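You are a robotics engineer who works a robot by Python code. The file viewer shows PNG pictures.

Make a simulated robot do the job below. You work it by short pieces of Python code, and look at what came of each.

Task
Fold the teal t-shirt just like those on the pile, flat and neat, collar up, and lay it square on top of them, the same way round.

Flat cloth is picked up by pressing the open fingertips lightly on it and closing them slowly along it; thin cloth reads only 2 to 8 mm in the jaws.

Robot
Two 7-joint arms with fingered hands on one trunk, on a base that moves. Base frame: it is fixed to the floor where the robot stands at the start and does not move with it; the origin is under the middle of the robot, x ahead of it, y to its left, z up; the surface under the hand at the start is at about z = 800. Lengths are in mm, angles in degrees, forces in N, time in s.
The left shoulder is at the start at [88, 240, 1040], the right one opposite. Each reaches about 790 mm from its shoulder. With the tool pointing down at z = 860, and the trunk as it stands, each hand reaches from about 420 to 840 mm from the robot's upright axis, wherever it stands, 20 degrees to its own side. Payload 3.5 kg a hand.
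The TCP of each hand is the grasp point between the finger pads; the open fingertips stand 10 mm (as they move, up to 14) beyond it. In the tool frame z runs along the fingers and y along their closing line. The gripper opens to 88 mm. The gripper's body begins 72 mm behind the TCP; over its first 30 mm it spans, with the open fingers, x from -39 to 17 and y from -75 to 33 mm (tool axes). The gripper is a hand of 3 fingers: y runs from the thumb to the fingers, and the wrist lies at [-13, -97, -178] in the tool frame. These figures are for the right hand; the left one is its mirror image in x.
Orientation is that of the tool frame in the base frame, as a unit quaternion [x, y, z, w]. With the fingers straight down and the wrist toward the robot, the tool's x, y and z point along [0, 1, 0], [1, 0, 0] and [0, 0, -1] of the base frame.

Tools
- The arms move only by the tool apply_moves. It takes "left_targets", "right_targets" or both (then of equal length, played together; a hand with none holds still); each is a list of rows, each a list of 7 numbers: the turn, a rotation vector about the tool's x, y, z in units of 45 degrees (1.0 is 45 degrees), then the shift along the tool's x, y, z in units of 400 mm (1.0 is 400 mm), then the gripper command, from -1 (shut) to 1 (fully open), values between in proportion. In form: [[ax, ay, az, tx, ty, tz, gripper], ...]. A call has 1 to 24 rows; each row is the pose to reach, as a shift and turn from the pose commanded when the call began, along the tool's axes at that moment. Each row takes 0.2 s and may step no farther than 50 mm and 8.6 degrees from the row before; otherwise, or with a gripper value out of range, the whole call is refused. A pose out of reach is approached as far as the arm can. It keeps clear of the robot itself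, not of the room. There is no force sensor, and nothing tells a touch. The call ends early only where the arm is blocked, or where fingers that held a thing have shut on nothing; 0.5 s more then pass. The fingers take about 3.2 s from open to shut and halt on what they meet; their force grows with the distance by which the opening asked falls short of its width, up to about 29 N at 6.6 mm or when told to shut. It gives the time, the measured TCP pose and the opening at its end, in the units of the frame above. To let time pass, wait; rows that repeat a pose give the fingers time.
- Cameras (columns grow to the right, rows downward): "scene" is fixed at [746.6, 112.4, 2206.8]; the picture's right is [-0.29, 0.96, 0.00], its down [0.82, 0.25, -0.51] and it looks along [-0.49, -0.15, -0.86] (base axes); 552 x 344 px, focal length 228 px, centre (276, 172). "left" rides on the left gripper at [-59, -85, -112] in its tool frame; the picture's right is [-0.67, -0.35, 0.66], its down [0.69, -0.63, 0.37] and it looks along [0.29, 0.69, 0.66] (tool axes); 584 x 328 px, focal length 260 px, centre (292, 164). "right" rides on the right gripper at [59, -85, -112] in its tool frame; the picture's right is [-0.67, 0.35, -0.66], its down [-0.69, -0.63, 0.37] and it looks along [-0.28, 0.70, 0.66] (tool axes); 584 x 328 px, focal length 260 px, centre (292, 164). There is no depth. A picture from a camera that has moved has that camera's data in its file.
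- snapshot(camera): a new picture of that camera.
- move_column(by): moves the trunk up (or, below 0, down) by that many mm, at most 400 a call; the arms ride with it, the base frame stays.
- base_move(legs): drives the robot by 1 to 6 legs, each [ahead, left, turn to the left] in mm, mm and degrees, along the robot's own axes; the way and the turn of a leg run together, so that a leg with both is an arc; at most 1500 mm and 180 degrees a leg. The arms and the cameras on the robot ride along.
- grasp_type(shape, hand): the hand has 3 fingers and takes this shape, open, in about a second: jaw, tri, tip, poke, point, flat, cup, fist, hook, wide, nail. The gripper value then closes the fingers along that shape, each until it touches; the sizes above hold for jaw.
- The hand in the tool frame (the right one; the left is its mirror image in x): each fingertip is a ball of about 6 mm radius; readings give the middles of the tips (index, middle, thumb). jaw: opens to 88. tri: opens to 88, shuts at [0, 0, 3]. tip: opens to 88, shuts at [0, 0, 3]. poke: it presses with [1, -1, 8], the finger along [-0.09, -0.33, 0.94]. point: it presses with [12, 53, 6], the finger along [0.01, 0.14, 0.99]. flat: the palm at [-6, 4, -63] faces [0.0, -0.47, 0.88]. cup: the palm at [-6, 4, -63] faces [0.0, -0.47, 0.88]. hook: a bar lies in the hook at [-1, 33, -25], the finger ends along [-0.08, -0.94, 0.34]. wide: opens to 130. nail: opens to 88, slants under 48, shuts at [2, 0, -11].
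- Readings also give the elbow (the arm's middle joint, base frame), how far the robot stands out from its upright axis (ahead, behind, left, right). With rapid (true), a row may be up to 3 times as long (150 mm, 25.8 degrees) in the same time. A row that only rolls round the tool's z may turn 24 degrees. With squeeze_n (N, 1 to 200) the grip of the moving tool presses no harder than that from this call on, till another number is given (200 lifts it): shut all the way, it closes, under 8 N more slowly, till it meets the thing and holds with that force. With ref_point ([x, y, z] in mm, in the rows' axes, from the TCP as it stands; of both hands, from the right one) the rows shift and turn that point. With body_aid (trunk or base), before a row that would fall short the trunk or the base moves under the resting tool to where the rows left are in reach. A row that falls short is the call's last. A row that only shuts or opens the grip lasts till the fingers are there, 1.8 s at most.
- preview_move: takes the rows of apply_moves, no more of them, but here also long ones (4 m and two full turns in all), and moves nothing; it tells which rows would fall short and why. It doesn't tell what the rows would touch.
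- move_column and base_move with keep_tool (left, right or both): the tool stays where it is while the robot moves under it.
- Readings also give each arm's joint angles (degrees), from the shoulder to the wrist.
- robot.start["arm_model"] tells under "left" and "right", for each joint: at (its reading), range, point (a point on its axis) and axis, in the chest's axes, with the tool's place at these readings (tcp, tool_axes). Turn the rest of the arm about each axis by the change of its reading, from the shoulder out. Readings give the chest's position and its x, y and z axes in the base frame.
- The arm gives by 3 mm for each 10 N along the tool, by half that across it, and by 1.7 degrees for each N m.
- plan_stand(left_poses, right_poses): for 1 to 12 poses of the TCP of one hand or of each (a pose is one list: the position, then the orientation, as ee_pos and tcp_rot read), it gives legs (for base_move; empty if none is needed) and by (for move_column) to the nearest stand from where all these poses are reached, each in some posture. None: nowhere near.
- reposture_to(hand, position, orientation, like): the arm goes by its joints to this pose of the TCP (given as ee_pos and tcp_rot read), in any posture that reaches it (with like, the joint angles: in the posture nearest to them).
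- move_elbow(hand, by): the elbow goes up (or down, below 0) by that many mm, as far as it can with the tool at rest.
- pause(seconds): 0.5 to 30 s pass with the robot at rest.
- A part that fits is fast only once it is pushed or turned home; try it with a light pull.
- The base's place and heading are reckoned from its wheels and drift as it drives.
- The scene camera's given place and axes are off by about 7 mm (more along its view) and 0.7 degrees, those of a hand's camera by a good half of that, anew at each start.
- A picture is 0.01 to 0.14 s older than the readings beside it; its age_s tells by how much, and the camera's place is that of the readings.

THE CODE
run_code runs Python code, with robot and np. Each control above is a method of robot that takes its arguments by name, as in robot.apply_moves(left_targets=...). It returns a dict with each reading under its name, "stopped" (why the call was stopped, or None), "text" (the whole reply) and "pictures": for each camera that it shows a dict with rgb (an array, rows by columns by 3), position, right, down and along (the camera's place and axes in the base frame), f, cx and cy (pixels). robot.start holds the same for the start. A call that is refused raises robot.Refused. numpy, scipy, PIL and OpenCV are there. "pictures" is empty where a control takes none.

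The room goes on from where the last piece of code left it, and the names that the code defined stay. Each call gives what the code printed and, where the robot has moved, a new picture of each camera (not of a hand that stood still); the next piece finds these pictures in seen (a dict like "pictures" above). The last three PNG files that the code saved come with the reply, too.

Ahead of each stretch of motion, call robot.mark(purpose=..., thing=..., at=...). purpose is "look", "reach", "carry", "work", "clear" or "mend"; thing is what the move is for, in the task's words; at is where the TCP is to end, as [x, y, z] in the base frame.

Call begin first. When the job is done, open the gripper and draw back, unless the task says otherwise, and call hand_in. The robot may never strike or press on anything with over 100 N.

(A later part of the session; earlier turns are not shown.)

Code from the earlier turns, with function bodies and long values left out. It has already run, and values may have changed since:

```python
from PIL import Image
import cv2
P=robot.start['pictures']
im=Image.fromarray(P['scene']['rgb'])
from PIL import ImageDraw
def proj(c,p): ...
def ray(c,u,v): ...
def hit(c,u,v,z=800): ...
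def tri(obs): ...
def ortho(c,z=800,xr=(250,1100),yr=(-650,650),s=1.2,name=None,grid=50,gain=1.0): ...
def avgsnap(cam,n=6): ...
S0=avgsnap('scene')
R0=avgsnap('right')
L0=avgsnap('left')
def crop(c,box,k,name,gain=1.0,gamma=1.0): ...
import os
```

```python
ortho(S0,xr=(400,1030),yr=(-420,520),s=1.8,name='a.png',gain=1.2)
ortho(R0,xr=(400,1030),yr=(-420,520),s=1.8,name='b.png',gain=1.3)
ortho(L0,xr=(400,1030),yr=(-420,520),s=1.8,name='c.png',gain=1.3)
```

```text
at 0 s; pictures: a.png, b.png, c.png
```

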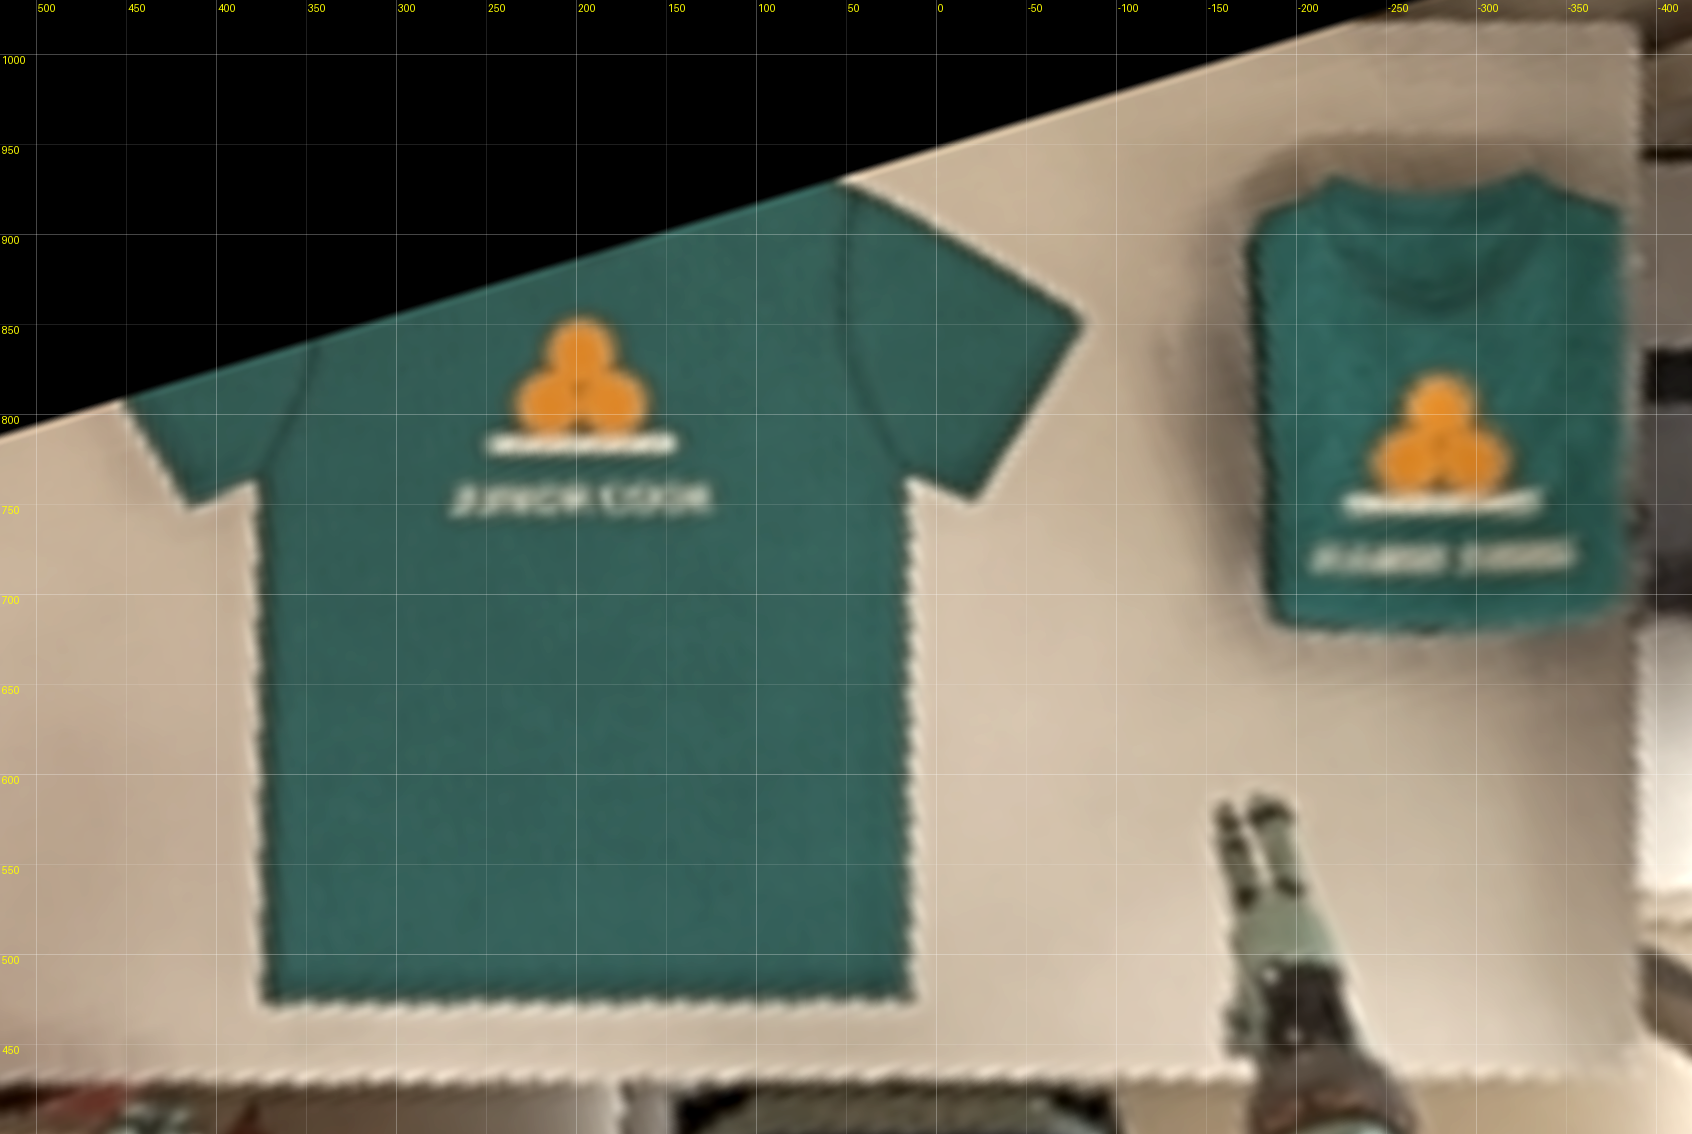

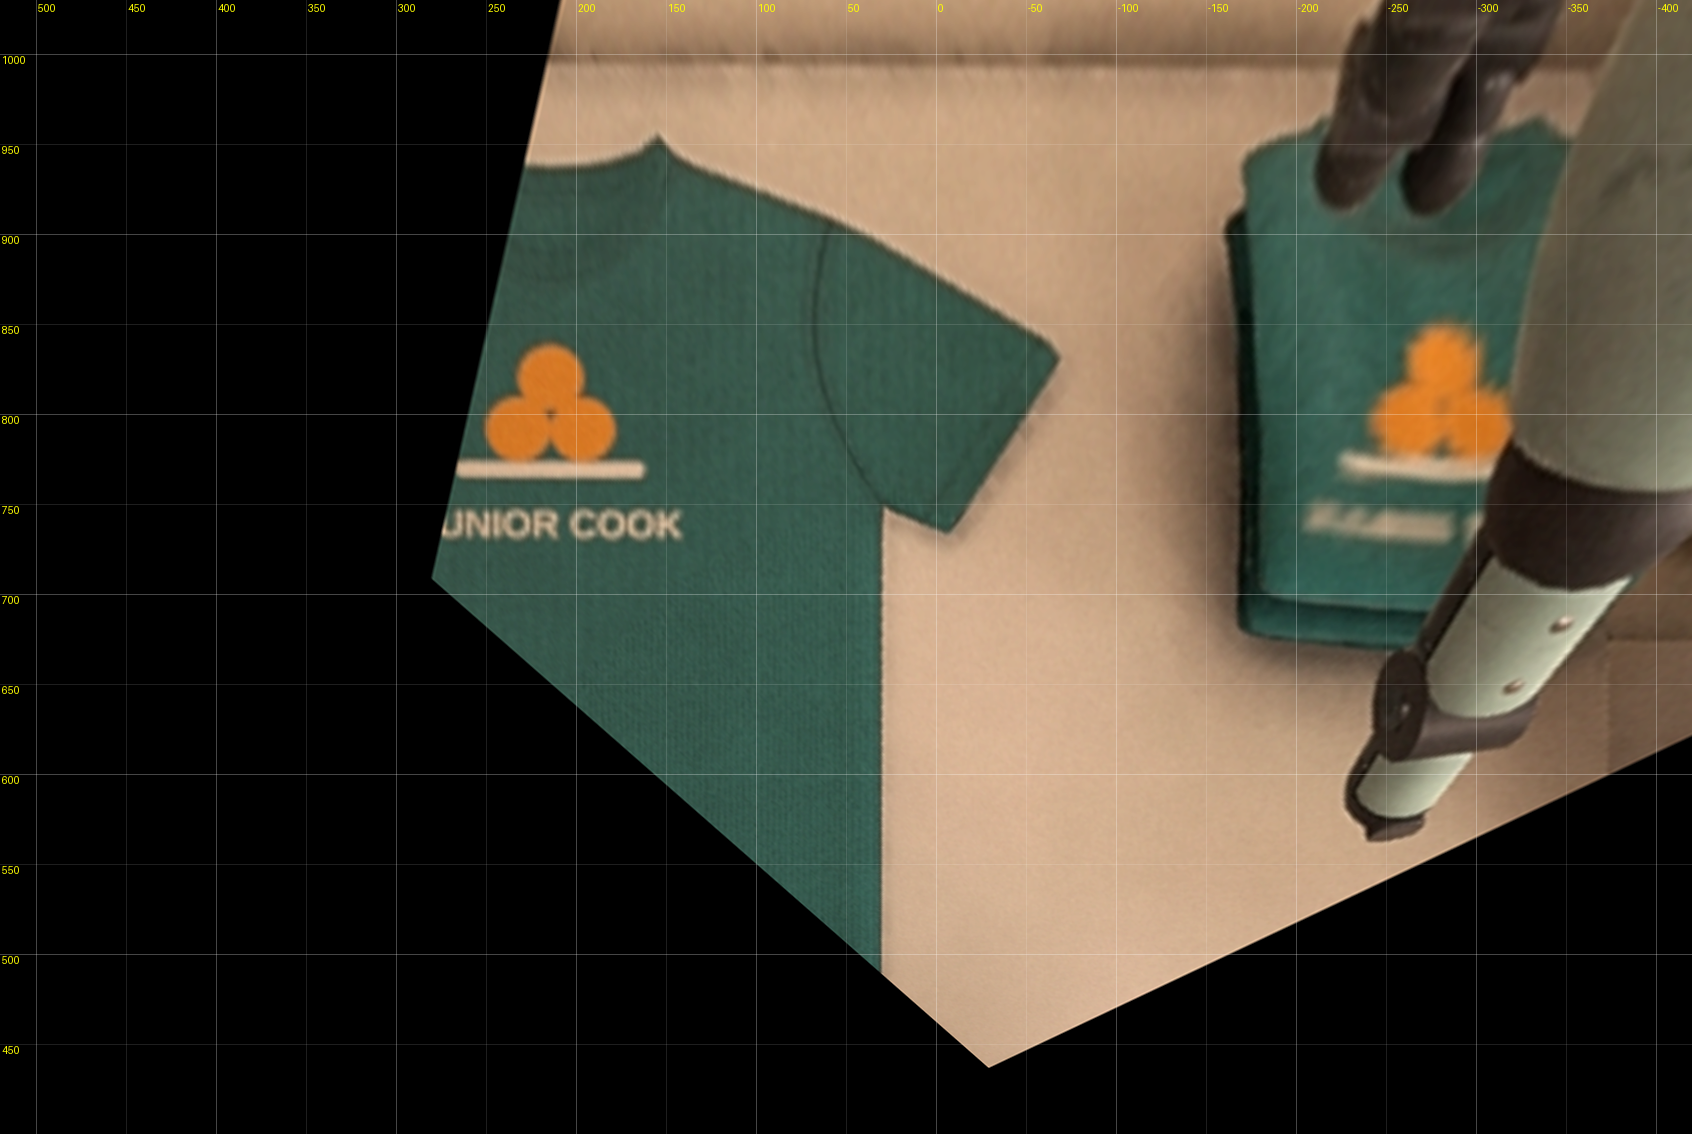

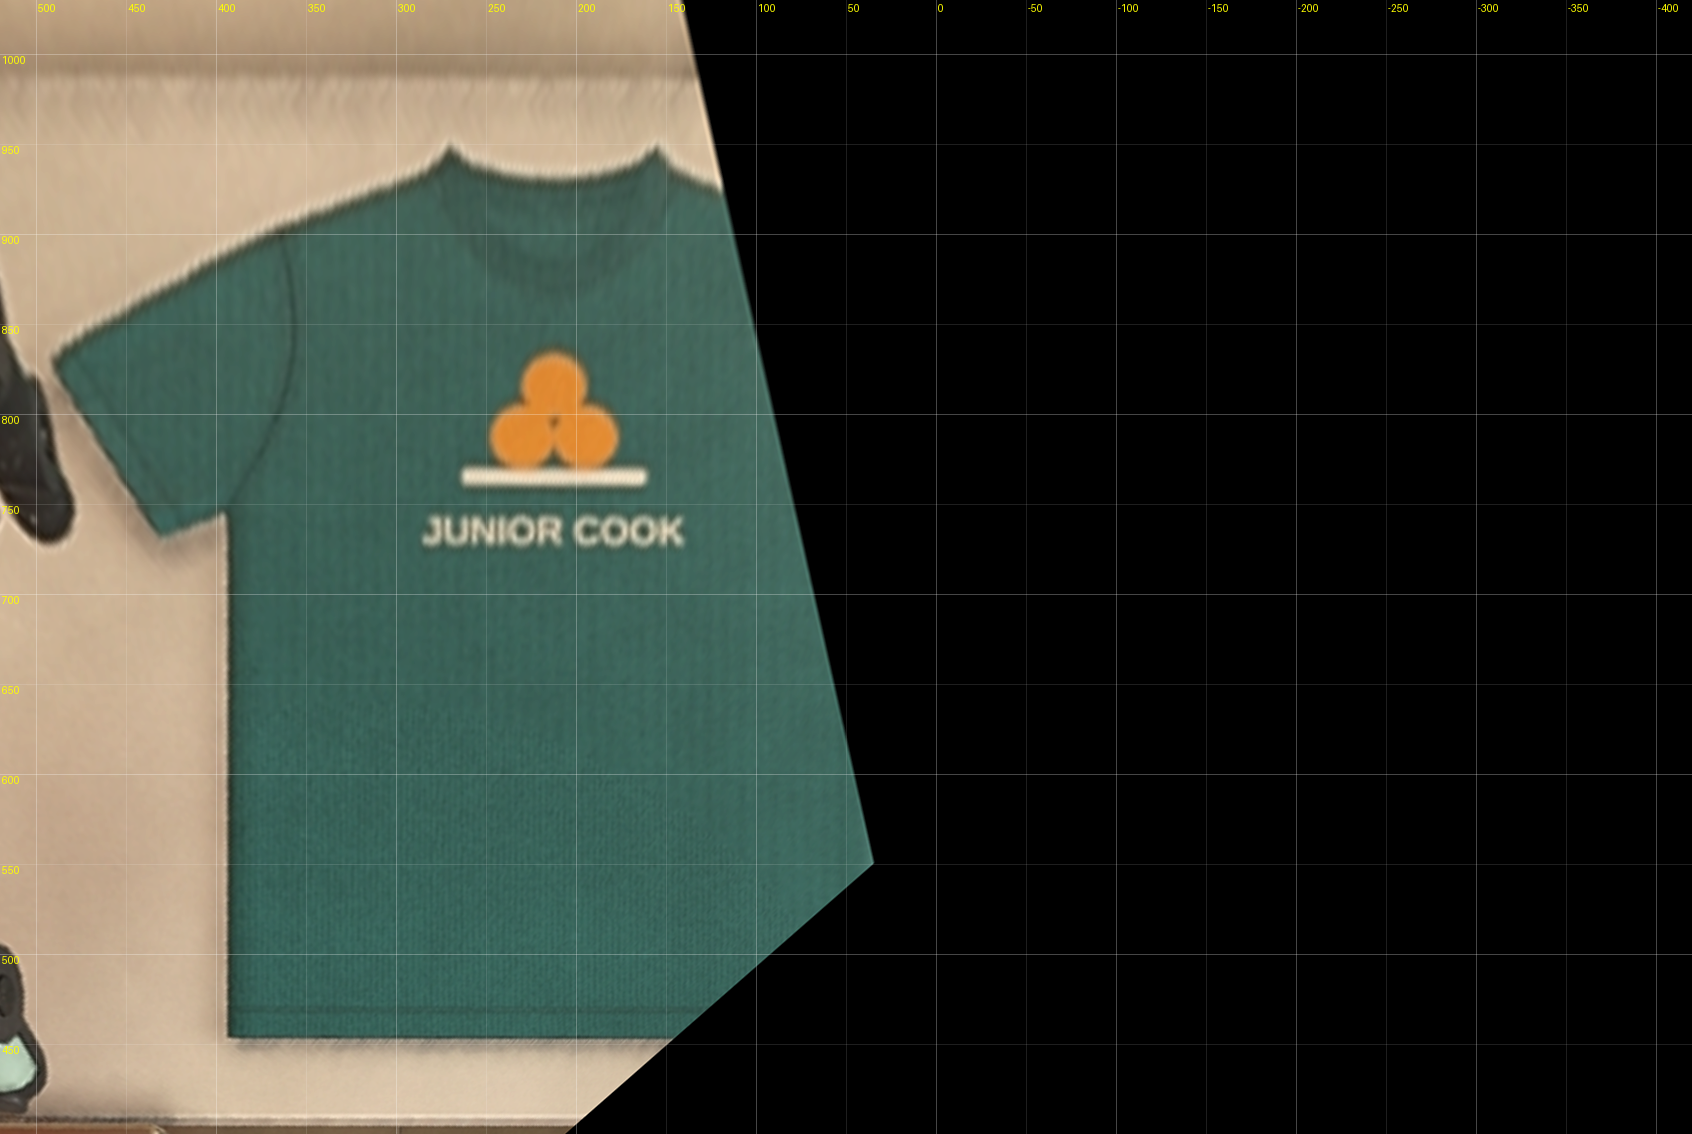

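```python
from scipy.spatial.transform import Rotation as Rot, Slerp
from scipy.optimize import least_squares
C0={'s':S0,'r':R0,'l':L0}
def o2px(c,col,row): return proj(c,[1030-row/1.8,520-col/1.8,800])[0]
F={
'top':{'s':(581,351),'r':(551,378),'l':(554,385)},
'cl':{'s':(549,403),'r':(518,429),'l':(522,437)},
'cr':{'s':(615,403),'r':(583,429),'l':(586,437)},
'barR':{'s':(677,442),'r':(646,469),'l':(647,477)},
'barL':{'s':(487,444),'l':(461,477)},
'colR':{'r':(658,134),'l':(657,145)},
'slR1':{'s':(1086,322),'r':(1061,357)},
'slR2':{'s':(975,504),'r':(949,534)},
'pitR':{'s':(907,477),'r':(883,506)},
'slL2':{'s':(190,511),'l':(162,539)},
'pitL':{'s':(257,479),'l':(227,512)},
'hemL':{'s':(262,1005),'l':(228,1037)},
'ptop':{'s':(1440,408),'r':(1443,359)},
'pcl':{'s':(1406,462),'r':(1406,421)},
'pbarL':{'s':(1343,503),'r':(1339,461)},
'pcolR':{'s':(1528,170),'r':(1539,116)},
'pshL':{'s':(1258,218),'r':(1244,156)},
'ptxt':{'s':(1311,560),'r':(1305,517)},
}
names=list(F)
def adj(c,d):
    R=Rot.from_rotvec(np.radians(d[3:6])).as_matrix(); o=dict(c)
    o['position']=c['position']+d[:3]
    for k in('right','down','along'): o[k]=R@c[k]
    return o
def res(v):
    r=[]; cs={k:adj(C0[k],v[6*i:6*i+6]) for i,k in enumerate('srl')}
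    for i,k in enumerate('srl'):
        sg=(5,.5) if k=='s' else (2.5,.25)
        r+=list(v[6*i:6*i+3]/sg[0])+list(v[6*i+3:6*i+6]/sg[1])
    z0=v[18]; r.append((z0-802)/4)
    for j,n in enumerate(names):
        p=v[19+3*j:22+3*j]
        if not n.startswith('p') or n.startswith('pit'): r.append((p[2]-z0)/.7)
        for k,(a,b) in F[n].items():
            r+=list((proj(cs[k],p)[0]-o2px(C0[k],a,b))/(.3 if k=='s' else .5))
    return np.array(r)
v0=np.zeros(19+3*len(names)); v0[18]=800
for j,n in enumerate(names):
    a,b=list(F[n].values())[0]; v0[19+3*j:22+3*j]=[1030-b/1.8,520-a/1.8,800]
sol=least_squares(res,v0); v=sol.x
np.set_printoptions(precision=2,suppress=True,linewidth=150)
print(sol.cost,v[:18].reshape(3,6),v[18])
for j,n in enumerate(names): print(n,v[19+3*j:22+3*j])
dS=v[:6].copy()
ortho(adj(S0,dS),z=845,xr=(600,1000),yr=(-420,-100),s=3,name='a.png',gain=1.2)
ortho(adj(R0,v[6:12]),z=845,xr=(600,1000),yr=(-420,-100),s=3,name='b.png',gain=1.2)
```

```text
5.963107598518113 [[-2.47  1.95  1.33  0.5   0.62 -0.38]
 [ 0.33  0.07 -1.16 -0.15 -0.02  0.06]
 [ 0.29 -0.56  0.94 -0.1  -0.13 -0.  ]] 801.7335901200073
top [817.43 211.08 801.79]
cl [788.84 228.98 801.84]
cr [788.79 193.12 801.88]
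barR [767.05 158.76 801.69]
barL [766.5  262.86 801.75]
colR [952.41 152.87 801.59]
slR1 [830.96 -69.74 801.52]
slR2 [731.72  -8.   801.77]
pitR [747.09  28.64 801.74]
slL2 [730.87 428.78 801.86]
pitL [747.4  392.41 801.6 ]
hemL [454.77 391.92 801.75]
ptop [ 781.58 -249.64  855.29]
pcl [ 752.79 -232.32  853.99]
pbarL [ 731.05 -198.41  857.11]
pcolR [ 908.38 -300.72  847.36]
pshL [ 883.6  -154.84  851.2 ]
ptxt [ 700.96 -180.21  861.92]
at 0 s; pictures: a.png, b.png
```

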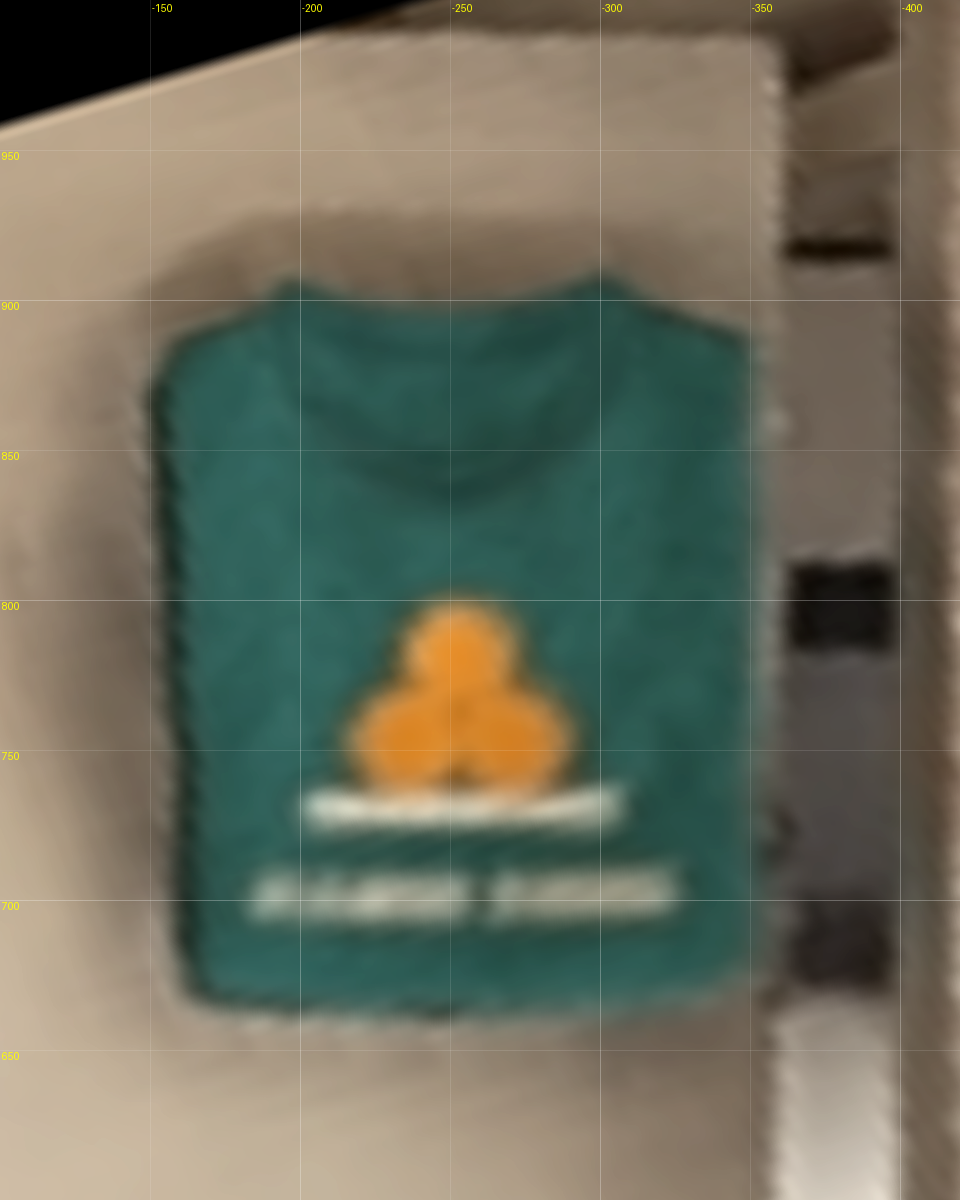

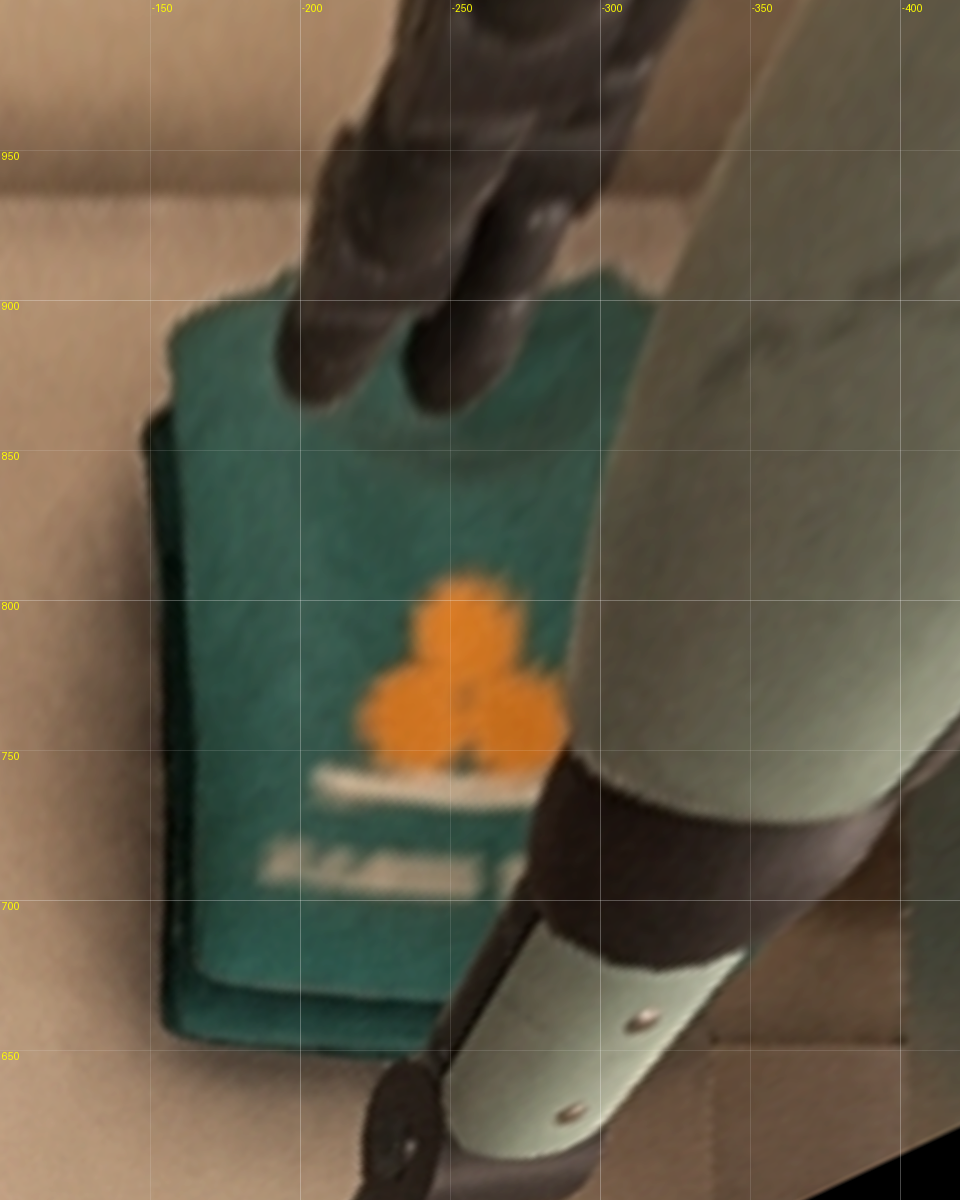

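```python
import time,shutil
print(shutil.which('gcc'), shutil.which('cc'), shutil.which('g++'))
AM=robot.start['arm_model']
def fk(h,q,full=False):
    m=AM[h]; R=np.eye(3); t=np.zeros(3); pts=[]
    for i in range(7):
        a=np.array(m['axis'][i]);a/=np.linalg.norm(a);p=np.array(m['point'][i])
        pts.append(R@p+t)
        Ri=Rot.from_rotvec(a*np.radians(q[i]-m['at'][i])).as_matrix()
        t=t+R@(p-Ri@p); R=R@Ri
    pos=R@np.array(m['tcp'])+t; Rt=R@np.array(m['tool_axes']).T
    return (pos,Rt,np.array(pts)) if full else (pos,Rt)
st=robot.start
cp=np.array(st['chest position']);cR=np.array(st['chest axes']).T
for h in('left','right'):
    p,R=fk(h,st[h+'_joint angles']); print(cp+cR@p)
Rdown=np.array([[0,1,0],[1,0,0],[0,0,-1.]]).T
def Rz(a): return Rot.from_euler('z',a,degrees=True).as_matrix()
def Rx(a): return Rot.from_euler('x',a,degrees=True).as_matrix()
def Ry(a): return Rot.from_euler('y',a,degrees=True).as_matrix()
def ori(yaw=0,pitch=0,roll=0):
    # yaw about z; pitch>0: fingers point forward (+x); roll>0: fingers point to +y
    return Rx(roll)@Ry(-pitch)@Rz(yaw)@Rdown
def pose(p,R): return list(map(float,p))+list(map(float,Rot.from_matrix(R).as_quat()))
for pitch in (0,15,30):
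  for yaw in (90,70):
    Lp=[pose([890,310,808],ori(-yaw,pitch)),pose([890,130,1000],ori(-yaw,pitch)),pose([890,310,825],ori(-yaw,pitch,-25)),pose([890,111,808],ori(-yaw,pitch)),pose([890,300,1000],ori(-yaw,pitch)),pose([890,111,825],ori(-yaw,pitch,25))]
    Rp=[pose([480,310,808],ori(90)),pose([480,130,1000],ori(90)),pose([480,310,825],ori(90,0,-25)),pose([480,111,808],ori(90)),pose([480,300,1000],ori(90)),pose([480,111,825],ori(90,0,25))]
    try:
        r=robot.plan_stand(left_poses=Lp,right_poses=Rp); print(pitch,yaw,r['text'])
    except Exception as e: print(e)
```

```text
None None None
[ 404.71  386.08 1069.83]
[ 543.54  -97.31 1103.46]
0 90 legs: None
by: None
0 70 legs: None
by: None
15 90 legs: None
by: None
15 70 legs: None
by: None
30 90 legs: None
by: None
30 70 legs: None
by: None
at 0 s; pictures: scene
```

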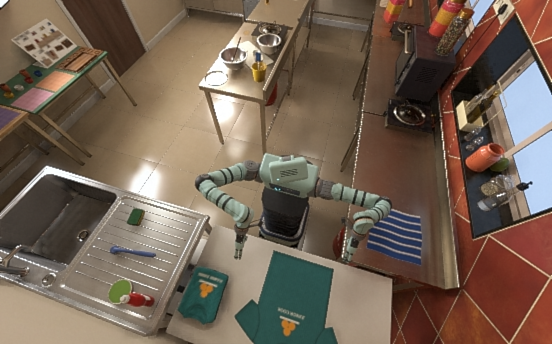

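```python
def ps(L=None,R=None):
    kw={}
    if L: kw['left_poses']=L
    if R: kw['right_poses']=R
    t=time.time(); r=robot.plan_stand(**kw); return r['legs'],r['by'],round(time.time()-t,1)
for x in (800,850,890,950,1000,1050):
    print(x,'nat',ps([pose([x,310,808],ori(0))]),'yaw90',ps([pose([x,310,808],ori(-90))]),'yaw90 p25',ps([pose([x,310,808],ori(-90,25))]))
for y in (310,111):
    print('R near',y,[ps(None,[pose([480,y,z],ori(90))]) for z in (808,1000)])
    print('L near',y,[ps([pose([480,y,z],ori(-90))]) for z in (808,1000)])
    print('R far',y,[ps(None,[pose([890,y,z],ori(90,25))]) for z in (808,1000)])
```

```text
800 nat ([[150.0, 75.0, 0.0]], 0.0, 0.2) yaw90 ([[225.0, 75.0, 0.0]], -100.0, 0.2) yaw90 p25 ([[150.0, 75.0, 0.0]], -100.0, 0.2)
850 nat ([[150.0, 75.0, 0.0]], -100.0, 0.2) yaw90 ([[300.0, 150.0, 0.0]], 0.0, 0.2) yaw90 p25 ([[225.0, 0.0, 0.0]], -100.0, 0.2)
890 nat ([[225.0, 0.0, 0.0]], -100.0, 0.2) yaw90 ([[300.0, 150.0, 0.0], [0.0, 0.0, -15.0]], 0.0, 0.2) yaw90 p25 ([[300.0, 75.0, 0.0]], 0.0, 0.2)
950 nat ([[300.0, 75.0, 0.0]], 0.0, 0.2) yaw90 ([[300.0, 150.0, 0.0], [0.0, 0.0, -30.0]], 0.0, 0.1) yaw90 p25 ([[300.0, 75.0, 0.0], [0.0, 0.0, -15.0]], 0.0, 0.2)
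1000 nat ([[300.0, 0.0, 0.0], [0.0, 0.0, -15.0]], 0.0, 0.2) yaw90 ([[300.0, 150.0, 0.0], [0.0, 0.0, -30.0]], 0.0, 0.2) yaw90 p25 ([[300.0, 150.0, 0.0], [0.0, 0.0, -30.0]], 0.0, 0.2)
1050 nat ([[300.0, 75.0, 0.0], [0.0, 0.0, -30.0]], 0.0, 0.2) yaw90 (None, None, 0.1) yaw90 p25 ([[300.0, 150.0, 0.0], [0.0, 0.0, -30.0]], 0.0, 0.1)
R near 310 [([[75.0, 75.0, 0.0]], -100.0, 0.1), ([[75.0, 150.0, 0.0]], 0.0, 0.1)]
L near 310 [([], 0.0, 0.1), ([], 0.0, 0.1)]
R far 310 [([[300.0, 150.0, 0.0], [0.0, 0.0, 15.0]], 0.0, 0.2), ([[300.0, 150.0, 0.0], [0.0, 0.0, 15.0]], 0.0, 0.2)]
R near 111 [([], 0.0, 0.1), ([], 0.0, 0.1)]
L near 111 [([], 0.0, 0.1), ([], 0.0, 0.1)]
R far 111 [([[225.0, 75.0, 0.0]], -100.0, 0.2), ([[300.0, 75.0, 0.0]], 0.0, 0.2)]
at 0 s; pictures: scene
```

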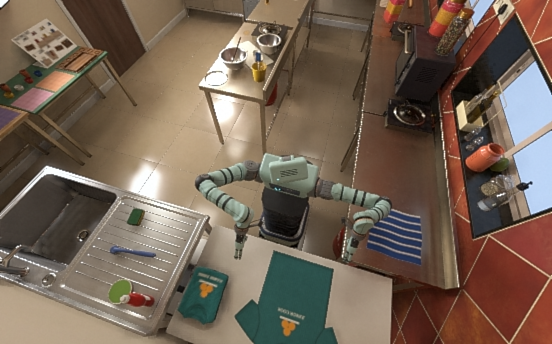

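```python
print(ps([pose([300,1150,1000],ori(60))]),ps([pose([100,1200,1000],ori(90))]),ps(None,[pose([100,-1200,1000],ori(-90))]),ps([pose([1100,240,900],ori(0,45))]),ps([pose([1150,240,900],ori(0,45))]),ps([pose([1200,240,900],ori(0,45))]))
def rows_to(h,poses,cur,g):
    p0,R0_=cur; out=[]
    for i,(p,R) in enumerate(poses):
        rv=Rot.from_matrix(R0_.T@R).as_rotvec()/(np.pi/4); t=R0_.T@(np.array(p)-p0)/400
        out.append([*map(float,rv),*map(float,t),float(g[i] if np.ndim(g) else g)])
    return out
cur={h:(np.array(st[h+'_ee_pos']),Rot.from_quat(st[h+'_tcp_rot']).as_matrix()) for h in('left','right')}
for x in (600,650,700,750):
    r=robot.preview_move(left_targets=rows_to('left',[([x,310,808],ori(-90))],cur['left'],0)); print(x,r['text'])
r=robot.preview_move(right_targets=rows_to('right',[([350,160,808],ori(90))],cur['right'],0)); print(r['text'])
r=robot.preview_move(right_targets=rows_to('right',[([280,0,808],ori(90))],cur['right'],0)); print(r['text'])
S=adj(S0,dS)
crop(S0,(235,140,335,260),10,'a.png',1.5,.6)
```

```text
(None, None, 0.2) (None, None, 0.2) ([[0.0, -450.0, 0.0]], 0.0, 0.1) ([[300.0, 0.0, 0.0], [0.0, 0.0, -15.0]], 0.0, 0.1) ([[300.0, 75.0, 0.0], [0.0, 0.0, -30.0]], 0.0, 0.2) ([[300.0, 75.0, 0.0], [0.0, 0.0, -30.0]], 0.0, 0.2)
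600 every row is in reach
left fingertips at the last pose, as now bent (base frame): [[594.0, 261.0, 808.0], [608.0, 260.0, 807.0], [599.0, 360.0, 809.0]]
650 every row is in reach
left fingertips at the last pose, as now bent (base frame): [[644.0, 261.0, 808.0], [658.0, 260.0, 807.0], [649.0, 360.0, 809.0]]
700 left hand would fall short: row 1 (row 1: the arm is stretched; short by 33.0 mm and 7.0 degrees; the last pose is in reach with the trunk moved by -100.0 mm; with body_aid the robot looks for a place from which the rows are in reach)
left fingertips at the last pose, as now bent (base frame): [[694.0, 261.0, 808.0], [708.0, 260.0, 807.0], [699.0, 360.0, 809.0]]
750 left hand would fall short: row 1 (row 1: the arm is stretched; short by 78.0 mm and 16.0 degrees; no clear posture reaches the last pose from here; it does with the base 200.0 mm ahead and 0.0 to the left; with body_aid the robot looks for a place from which the rows are in reach)
left fingertips at the last pose, as now bent (base frame): [[744.0, 261.0, 808.0], [758.0, 260.0, 807.0], [749.0, 360.0, 809.0]]
every row is in reach
right fingertips at the last pose, as now bent (base frame): [[344.0, 208.0, 808.0], [358.0, 209.0, 807.0], [349.0, 109.0, 808.0]]
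right hand would fall short: row 1 (row 1: joint 4, 7 at its end (1 is at the shoulder); short by 87.0 mm and 19.0 degrees; another posture of the arm reaches the last pose; with body_aid the robot looks for a place from which the rows are in reach)
right fingertips at the last pose, as now bent (base frame): [[274.0, 48.0, 807.0], [288.0, 49.0, 806.0], [279.0, -51.0, 808.0]]
at 0 s; pictures: scene, a.png
```

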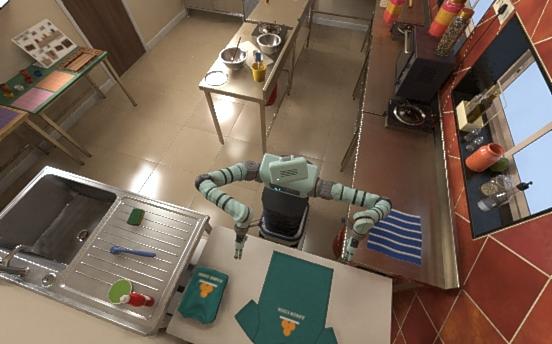

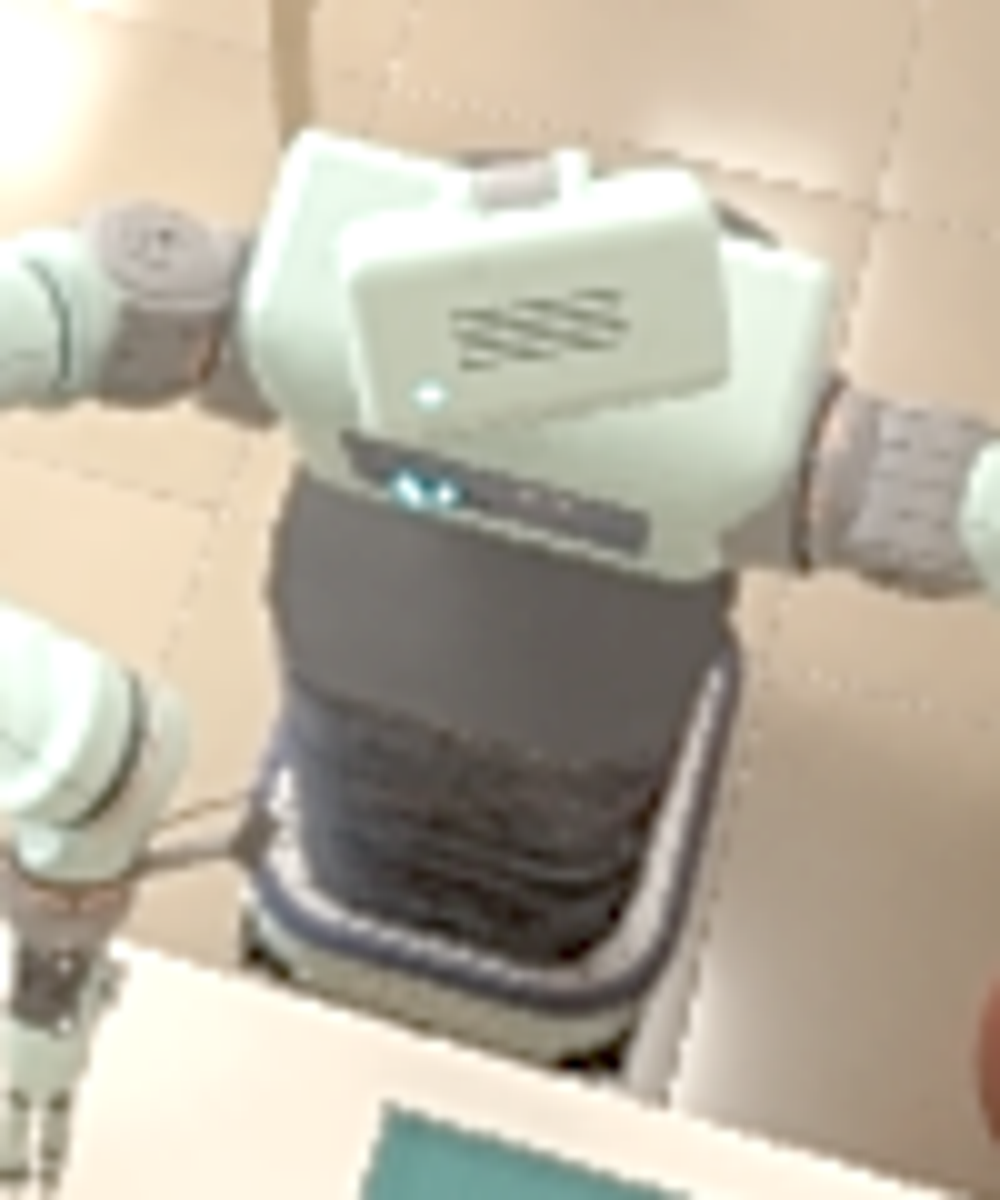

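```python
MA={}
for h in('left','right'):
    m=AM[h]; ax=np.array(m['axis']); ax/=np.linalg.norm(ax,axis=1)[:,None]
    K=np.array([[[0,-a[2],a[1]],[a[2],0,-a[0]],[-a[1],a[0],0]] for a in ax])
    U,_,Vt=np.linalg.svd(np.array(m['tool_axes']).T)
    MA[h]=dict(ax=ax,K=K,K2=K@K,pt=np.array(m['point']),at=np.array(m['at']),rng=np.array(m['range']),tcp=np.array(m['tcp']),R=U@Vt)
def fkb(h,Q):
    m=MA[h]; n=len(Q); R=np.tile(np.eye(3),(n,1,1)); t=np.zeros((n,3)); Pn=np.zeros((n,7,3)); An=np.zeros((n,7,3))
    th=np.radians(Q-m['at'])
    for i in range(7):
        Pn[:,i]=R@m['pt'][i]+t; An[:,i]=R@m['ax'][i]
        Ri=np.eye(3)+np.sin(th[:,i])[:,None,None]*m['K'][i]+(1-np.cos(th[:,i]))[:,None,None]*m['K2'][i]
        t=t+np.einsum('nij,nj->ni',R,m['pt'][i]-Ri@m['pt'][i]); R=R@Ri
    return R@m['tcp']+t,R@m['R'],Pn,An
def ikb(h,Pt,Rt,Q,it=60,marg=3):
    m=MA[h]; Q=Q.copy(); lo=m['rng'][:,0]+marg; hi=m['rng'][:,1]-marg
    for k in range(it):
        p,R,Pn,An=fkb(h,Q)
        e=np.concatenate([(Pt-p)/300,Rot.from_matrix(Rt@R.transpose(0,2,1)).as_rotvec()],1)
        J=np.concatenate([np.cross(An,p[:,None]-Pn)/300,An],2).transpose(0,2,1)
        for _ in range(2):
            dq=np.einsum('nji,nj->ni',J,np.linalg.solve(J@J.transpose(0,2,1)+.002*np.eye(6),e[...,None])[...,0])
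            blk=((Q<=lo+1e-6)&(dq<0))|((Q>=hi-1e-6)&(dq>0)); J=J*(~blk)[:,None,:]
        dq=np.degrees(dq); dq*=np.minimum(1,20/np.maximum(np.abs(dq).max(1),1e-9))[:,None]
        Q=np.clip(Q+dq,lo,hi)
    p,R,Pn,An=fkb(h,Q)
    err=np.linalg.norm(Pt-p,axis=1)+5*np.degrees(np.linalg.norm(Rot.from_matrix(Rt@R.transpose(0,2,1)).as_rotvec(),axis=1))
    return Q,err,Pn
def chest_at(b,cp=cp,cR=cR):
    return Rz(b[2])@(cp-[.6,2.1,0])+[b[0],b[1],0],Rz(b[2])@cR
def test(h,b,poses,ns=12,seed=0):
    c,Rc=chest_at(b); rng=np.random.default_rng(seed); m=MA[h]
    Pt=np.repeat([Rc.T@(np.array(p)-c) for p,R in poses],ns,0); Rt=np.repeat([Rc.T@R for p,R in poses],ns,0)
    Q=rng.uniform(m['rng'][:,0],m['rng'][:,1],(len(Pt),7)); Q[::ns]=m['at']
    Q,err,Pn=ikb(h,Pt,Rt,Q)
    return Q.reshape(-1,ns,7),err.reshape(-1,ns),(Pn@Rc.T+c).reshape(-1,ns,7,3)
def far(pitch,yaw=90,x=895): return [([x,310,808],ori(-yaw,pitch)),([x,120,1000],ori(-yaw,pitch)),([x,310,825],ori(-yaw,pitch,-20)),([x,111,808],ori(-yaw,pitch)),([x,300,1000],ori(-yaw,pitch)),([x,111,825],ori(-yaw,pitch,20))]
def near(pitch=0,yaw=90,x=480): return [([x,310,808],ori(yaw,pitch)),([x,120,1000],ori(yaw,pitch)),([x,310,825],ori(yaw,pitch,-20)),([x,111,808],ori(yaw,pitch)),([x,300,1000],ori(yaw,pitch)),([x,111,825],ori(yaw,pitch,20))]
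for b in [(150,100,-30),(200,100,-30),(200,100,-15),(250,100,-15),(200,75,-30),(250,100,-30),(200,120,-45),(150,100,-45)]:
    print(b,[test('left',b,far(p))[1].min(1).round(0) for p in (0,15)],test('right',b,near())[1].min(1).round(0))
```

```text
(150, 100, -30) [array([0., 0., 2., 0., 0., 0.]), array([0., 0., 0., 0., 0., 0.])] [ 9.  0. 66.  0.  0.  0.]
(200, 100, -30) [array([0., 0., 0., 0., 0., 0.]), array([0., 0., 0., 0., 0., 0.])] [ 0.  0. 49.  0.  0.  0.]
(200, 100, -15) [array([0., 0., 0., 0., 0., 0.]), array([0., 0., 0., 0., 0., 0.])] [0. 0. 0. 0. 0. 0.]
(250, 100, -15) [array([0., 0., 0., 0., 0., 0.]), array([0., 0., 0., 0., 0., 0.])] [0. 0. 4. 0. 0. 0.]
(200, 75, -30) [array([0., 0., 0., 0., 0., 0.]), array([0., 0., 0., 0., 0., 0.])] [18.  0. 73.  0.  0.  0.]
(250, 100, -30) [array([0., 0., 0., 0., 0., 0.]), array([0., 0., 0., 0., 0., 0.])] [ 0.  0. 30.  0.  0.  0.]
(200, 120, -45) [array([0., 0., 0., 0., 0., 0.]), array([0., 0., 0., 0., 0., 0.])] [ 43.   0. 101.   0.   0.   0.]
(150, 100, -45) [array([0., 0., 0., 0., 0., 0.]), array([0., 0., 0., 0., 0., 0.])] [ 83.   0. 136.   0.   1.   0.]
at 0 s; pictures: none, as the robot has not moved
```

```python
def emu(b,poses):
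    Rb=Rz(b[2]); return [(Rb.T@(np.array(p,float)-[b[0],b[1],0])+[.6,2.1,0],Rb.T@R) for p,R in poses]
def seq(xf=895,xn=480,pf=0,pn=0,yf=90,yn=90):
    way=[(111,900,0),(111,808,0),(120,990,0),(30,890,10),(-40,825,25),(-40,900,15),(158,900,0),(158,812,0),(80,930,0),(-30,1000,0),(90,890,-10),(158,828,-25),(170,900,-15)]
    return [([xf,y,z],ori(-yf,pf,r)) for y,z,r in way],[([xn,y,z],ori(yn,pn,r)) for y,z,r in way]
for b in [(200,30,-15),(200,0,-20),(220,0,-15),(200,50,-25),(180,0,-25),(230,50,-15)]:
    Ls,Rs=seq()
    r=robot.preview_move(left_targets=rows_to('left',emu(b,Ls),cur['left'],0),right_targets=rows_to('right',emu(b,Rs),cur['right'],0))
    print(b,[l for l in r['text'].split('\n') if 'fingertips' not in l])
    print('   ',test('left',b,Ls)[1].min(1).round(0),test('right',b,Rs)[1].min(1).round(0))
```

```text
(200, 30, -15) ['left hand would fall short: row 5 (row 5: the arm is stretched; short by 5.0 mm and 1.0 degrees; another posture of the arm reaches the last pose; with body_aid the robot looks for a place from which the rows are in reach)', 'right hand would fall short: row 3, 8, 10, 11, 12, 13 (row 3: joint 7 at its end (1 is at the shoulder); short by 34.0 mm and 2.0 degrees; another posture of the arm reaches the last pose; with body_aid the robot looks for a place from which the rows are in reach)']
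    [0. 0. 0. 0. 5. 0. 0. 0. 0. 0. 0. 0. 0.] [0. 0. 0. 0. 0. 0. 0. 0. 0. 0. 0. 0. 0.]
(200, 0, -20) ['right hand would fall short: row 3, 4, 7, 8, 9, 10, 11, 12, 13 (row 3: joint 7 at its end (1 is at the shoulder); short by 66.0 mm and 2.0 degrees; no clear posture reaches the last pose from here; it does with the base -71.0 mm ahead and 71.0 to the left; it does with the tool turned by [6.0, 13.0, -3.0] degrees about the base axes; with body_aid the robot looks for a place from which the rows are in reach)']
    [0. 0. 0. 0. 0. 0. 0. 0. 0. 0. 0. 0. 0.] [0. 0. 0. 0. 0. 0. 0. 0. 0. 0. 0. 0. 0.]
(220, 0, -15) ["right hand would fall short: row 7, 10, 11, 12, 13 (row 7: the arm would meet the robot's body; short by 36.0 mm and 3.0 degrees; the last pose is in reach with the trunk moved by 50.0 mm; with body_aid the robot looks for a place from which the rows are in reach)"]
    [0. 0. 0. 0. 0. 0. 0. 0. 0. 0. 0. 0. 0.] [0. 0. 0. 0. 0. 2. 0. 0. 0. 0. 0. 0. 0.]
(200, 50, -25) ['right hand would fall short: row 1, 2, 3, 4, 7, 8, 9, 11, 12, 13 (row 1: joint 7 at its end (1 is at the shoulder); short by 27.0 mm and 7.0 degrees; the last pose is in reach with the trunk moved by 50.0 mm; with body_aid the robot looks for a place from which the rows are in reach)']
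    [0. 0. 0. 0. 0. 0. 0. 0. 0. 0. 0. 0. 0.] [0. 0. 0. 0. 0. 0. 0. 0. 0. 0. 0. 0. 0.]
(180, 0, -25) ['right hand would fall short: row 1, 2, 3, 4, 5, 7, 8, 9, 11, 12, 13 (row 1: joint 7 at its end (1 is at the shoulder); short by 47.0 mm and 11.0 degrees; no clear posture reaches the last pose from here; it does with the base -71.0 mm ahead and 71.0 to the left; it does with the tool turned by [11.0, 28.0, -5.0] degrees about the base axes; with body_aid the robot looks for a place from which the rows are in reach)']
    [0. 0. 0. 0. 0. 0. 0. 0. 0. 0. 0. 0. 0.] [0. 0. 0. 0. 0. 0. 0. 0. 0. 0. 0. 0. 0.]
(230, 50, -15) ['right hand would fall short: row 5, 6, 7, 10, 11, 12, 13 (row 5: joint 4, 7 at its end (1 is at the shoulder); short by 90.0 mm and 16.0 degrees; the last pose is in reach with the trunk moved by 50.0 mm; with body_aid the robot looks for a place from which the rows are in reach)']
    [0. 0. 0. 0. 0. 0. 0. 0. 0. 0. 0. 0. 0.] [ 0.  0.  0. 10.  0.  8.  0.  0.  0.  0.  0.  0.  0.]
at 0 s; pictures: scene
```

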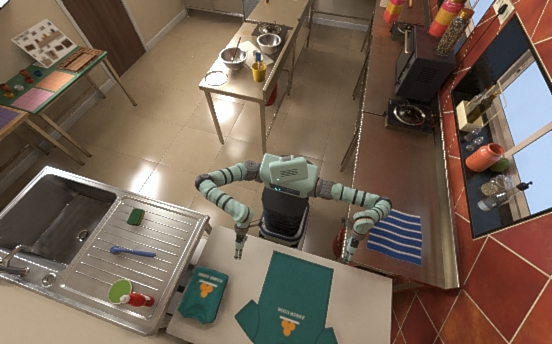

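```python
def show(h,b,poses,ns=60):
    Q,err,Pn=test(h,b,poses,ns)
    m=MA[h]
    for i,(p,R) in enumerate(poses):
        ok=err[i]<1; q=Q[i][ok]; P_=Pn[i][ok]
        mg=np.minimum(q-m['rng'][:,0],m['rng'][:,1]-q).min(1)
        print(p)
        for sg in (1,-1):
            s=np.where(np.sign(q[:,5])==sg)[0]
            if len(s):
                j=s[np.argmax(mg[s])]; print('    ',q[j].round(0),'marg',mg[j].round(0),'elbow',P_[j,3].round(0))
b=(190,30,-20)
Ls,Rs=seq()
show('right',b,[Rs[i] for i in (1,2,4,7,9,11)])
show('left',b,[Ls[i] for i in (1,2,4,7,9,11)])
```

```text
[480, 111, 808]
     [ 143.    7. -113.  112. -137.    3. -109.] marg 27.0 elbow [ 478. -171. 1205.]
     [ 141.    8. -111.  112.   65.   -5.   52.] marg 29.0 elbow [ 482. -178. 1199.]
[480, 120, 990]
     [  94.   -4.  -40.  108. -143.  116.  150.] marg 19.0 elbow [ 508. -196.  982.]
     [123.  20. -66. 109. 120. -64.  26.] marg 35.0 elbow [ 502. -264. 1154.]
[480, -40, 825]
     [  49.   37.  -44.  129. -112.   71.  128.] marg 15.0 elbow [ 335. -420.  843.]
     [  27.   -3.  -17.  128.  119. -137.    9.] marg 16.0 elbow [ 284. -223.  749.]
[480, 158, 812]
     [ 148.   -0. -111.  104.    8.    1.  114.] marg 22.0 elbow [ 463. -125. 1207.]
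     [111.   6. -87. 104.  90. -47.  29.] marg 29.0 elbow [ 519. -216. 1060.]
[480, -30, 1000]
     [  93.   31.  -38.  125. -111.  101.  152.] marg 19.0 elbow [ 482. -371. 1026.]
     [  81.    9.  -23.  125.  144. -143.   61.] marg 19.0 elbow [ 490. -284.  937.]
[480, 158, 828]
     [ 156.   -9. -105.   87.  -45.   41.  155.] marg 14.0 elbow [ 432.  -70. 1210.]
     [  84.  -20.  -59.   86.  104. -129.   46.] marg 3.0 elbow [ 466. -121.  925.]
[895, 111, 808]
     [ 76.  65. -59.  60. -83.  80.  90.] marg 58.0 elbow [ 650.  332. 1013.]
     [  62.   39.    5.   59.  107. -121.  -24.] marg 43.0 elbow [637. 266. 908.]
[895, 120, 990]
     [108.  73. -84.  57. -72.  94.  88.] marg 55.0 elbow [ 644.  326. 1132.]
     [  85.   62.  -29.   56.  140. -119.  -14.] marg 24.0 elbow [ 661.  309. 1052.]
[895, -40, 825]
     [105.  31. -96.  29. -85.  88. 100.] marg 27.0 elbow [ 667.  126. 1059.]
     [101.  31. -79.  29. 133. -93. -24.] marg 27.0 elbow [ 668.  130. 1046.]
[895, 158, 812]
     [ 85.  72. -81.  60. -63.  75.  81.] marg 58.0 elbow [ 644.  349. 1053.]
     [  59.   48.   -2.   59.  116. -117.  -28.] marg 47.0 elbow [633. 309. 924.]
[895, -30, 1000]
     [114.  52. -88.  46. -69.  87.  99.] marg 44.0 elbow [ 667.  219. 1140.]
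     [  95.   40.  -25.   45.  121. -116.   -9.] marg 43.0 elbow [ 678.  192. 1059.]
[895, 158, 828]
     [ 74.  72. -72.  52. -40.  82.  59.] marg 50.0 elbow [ 633.  366. 1021.]
     [  56.   42.   18.   51.  126. -122.  -36.] marg 38.0 elbow [625. 301. 902.]
at 0 s; pictures: none, as the robot has not moved
```

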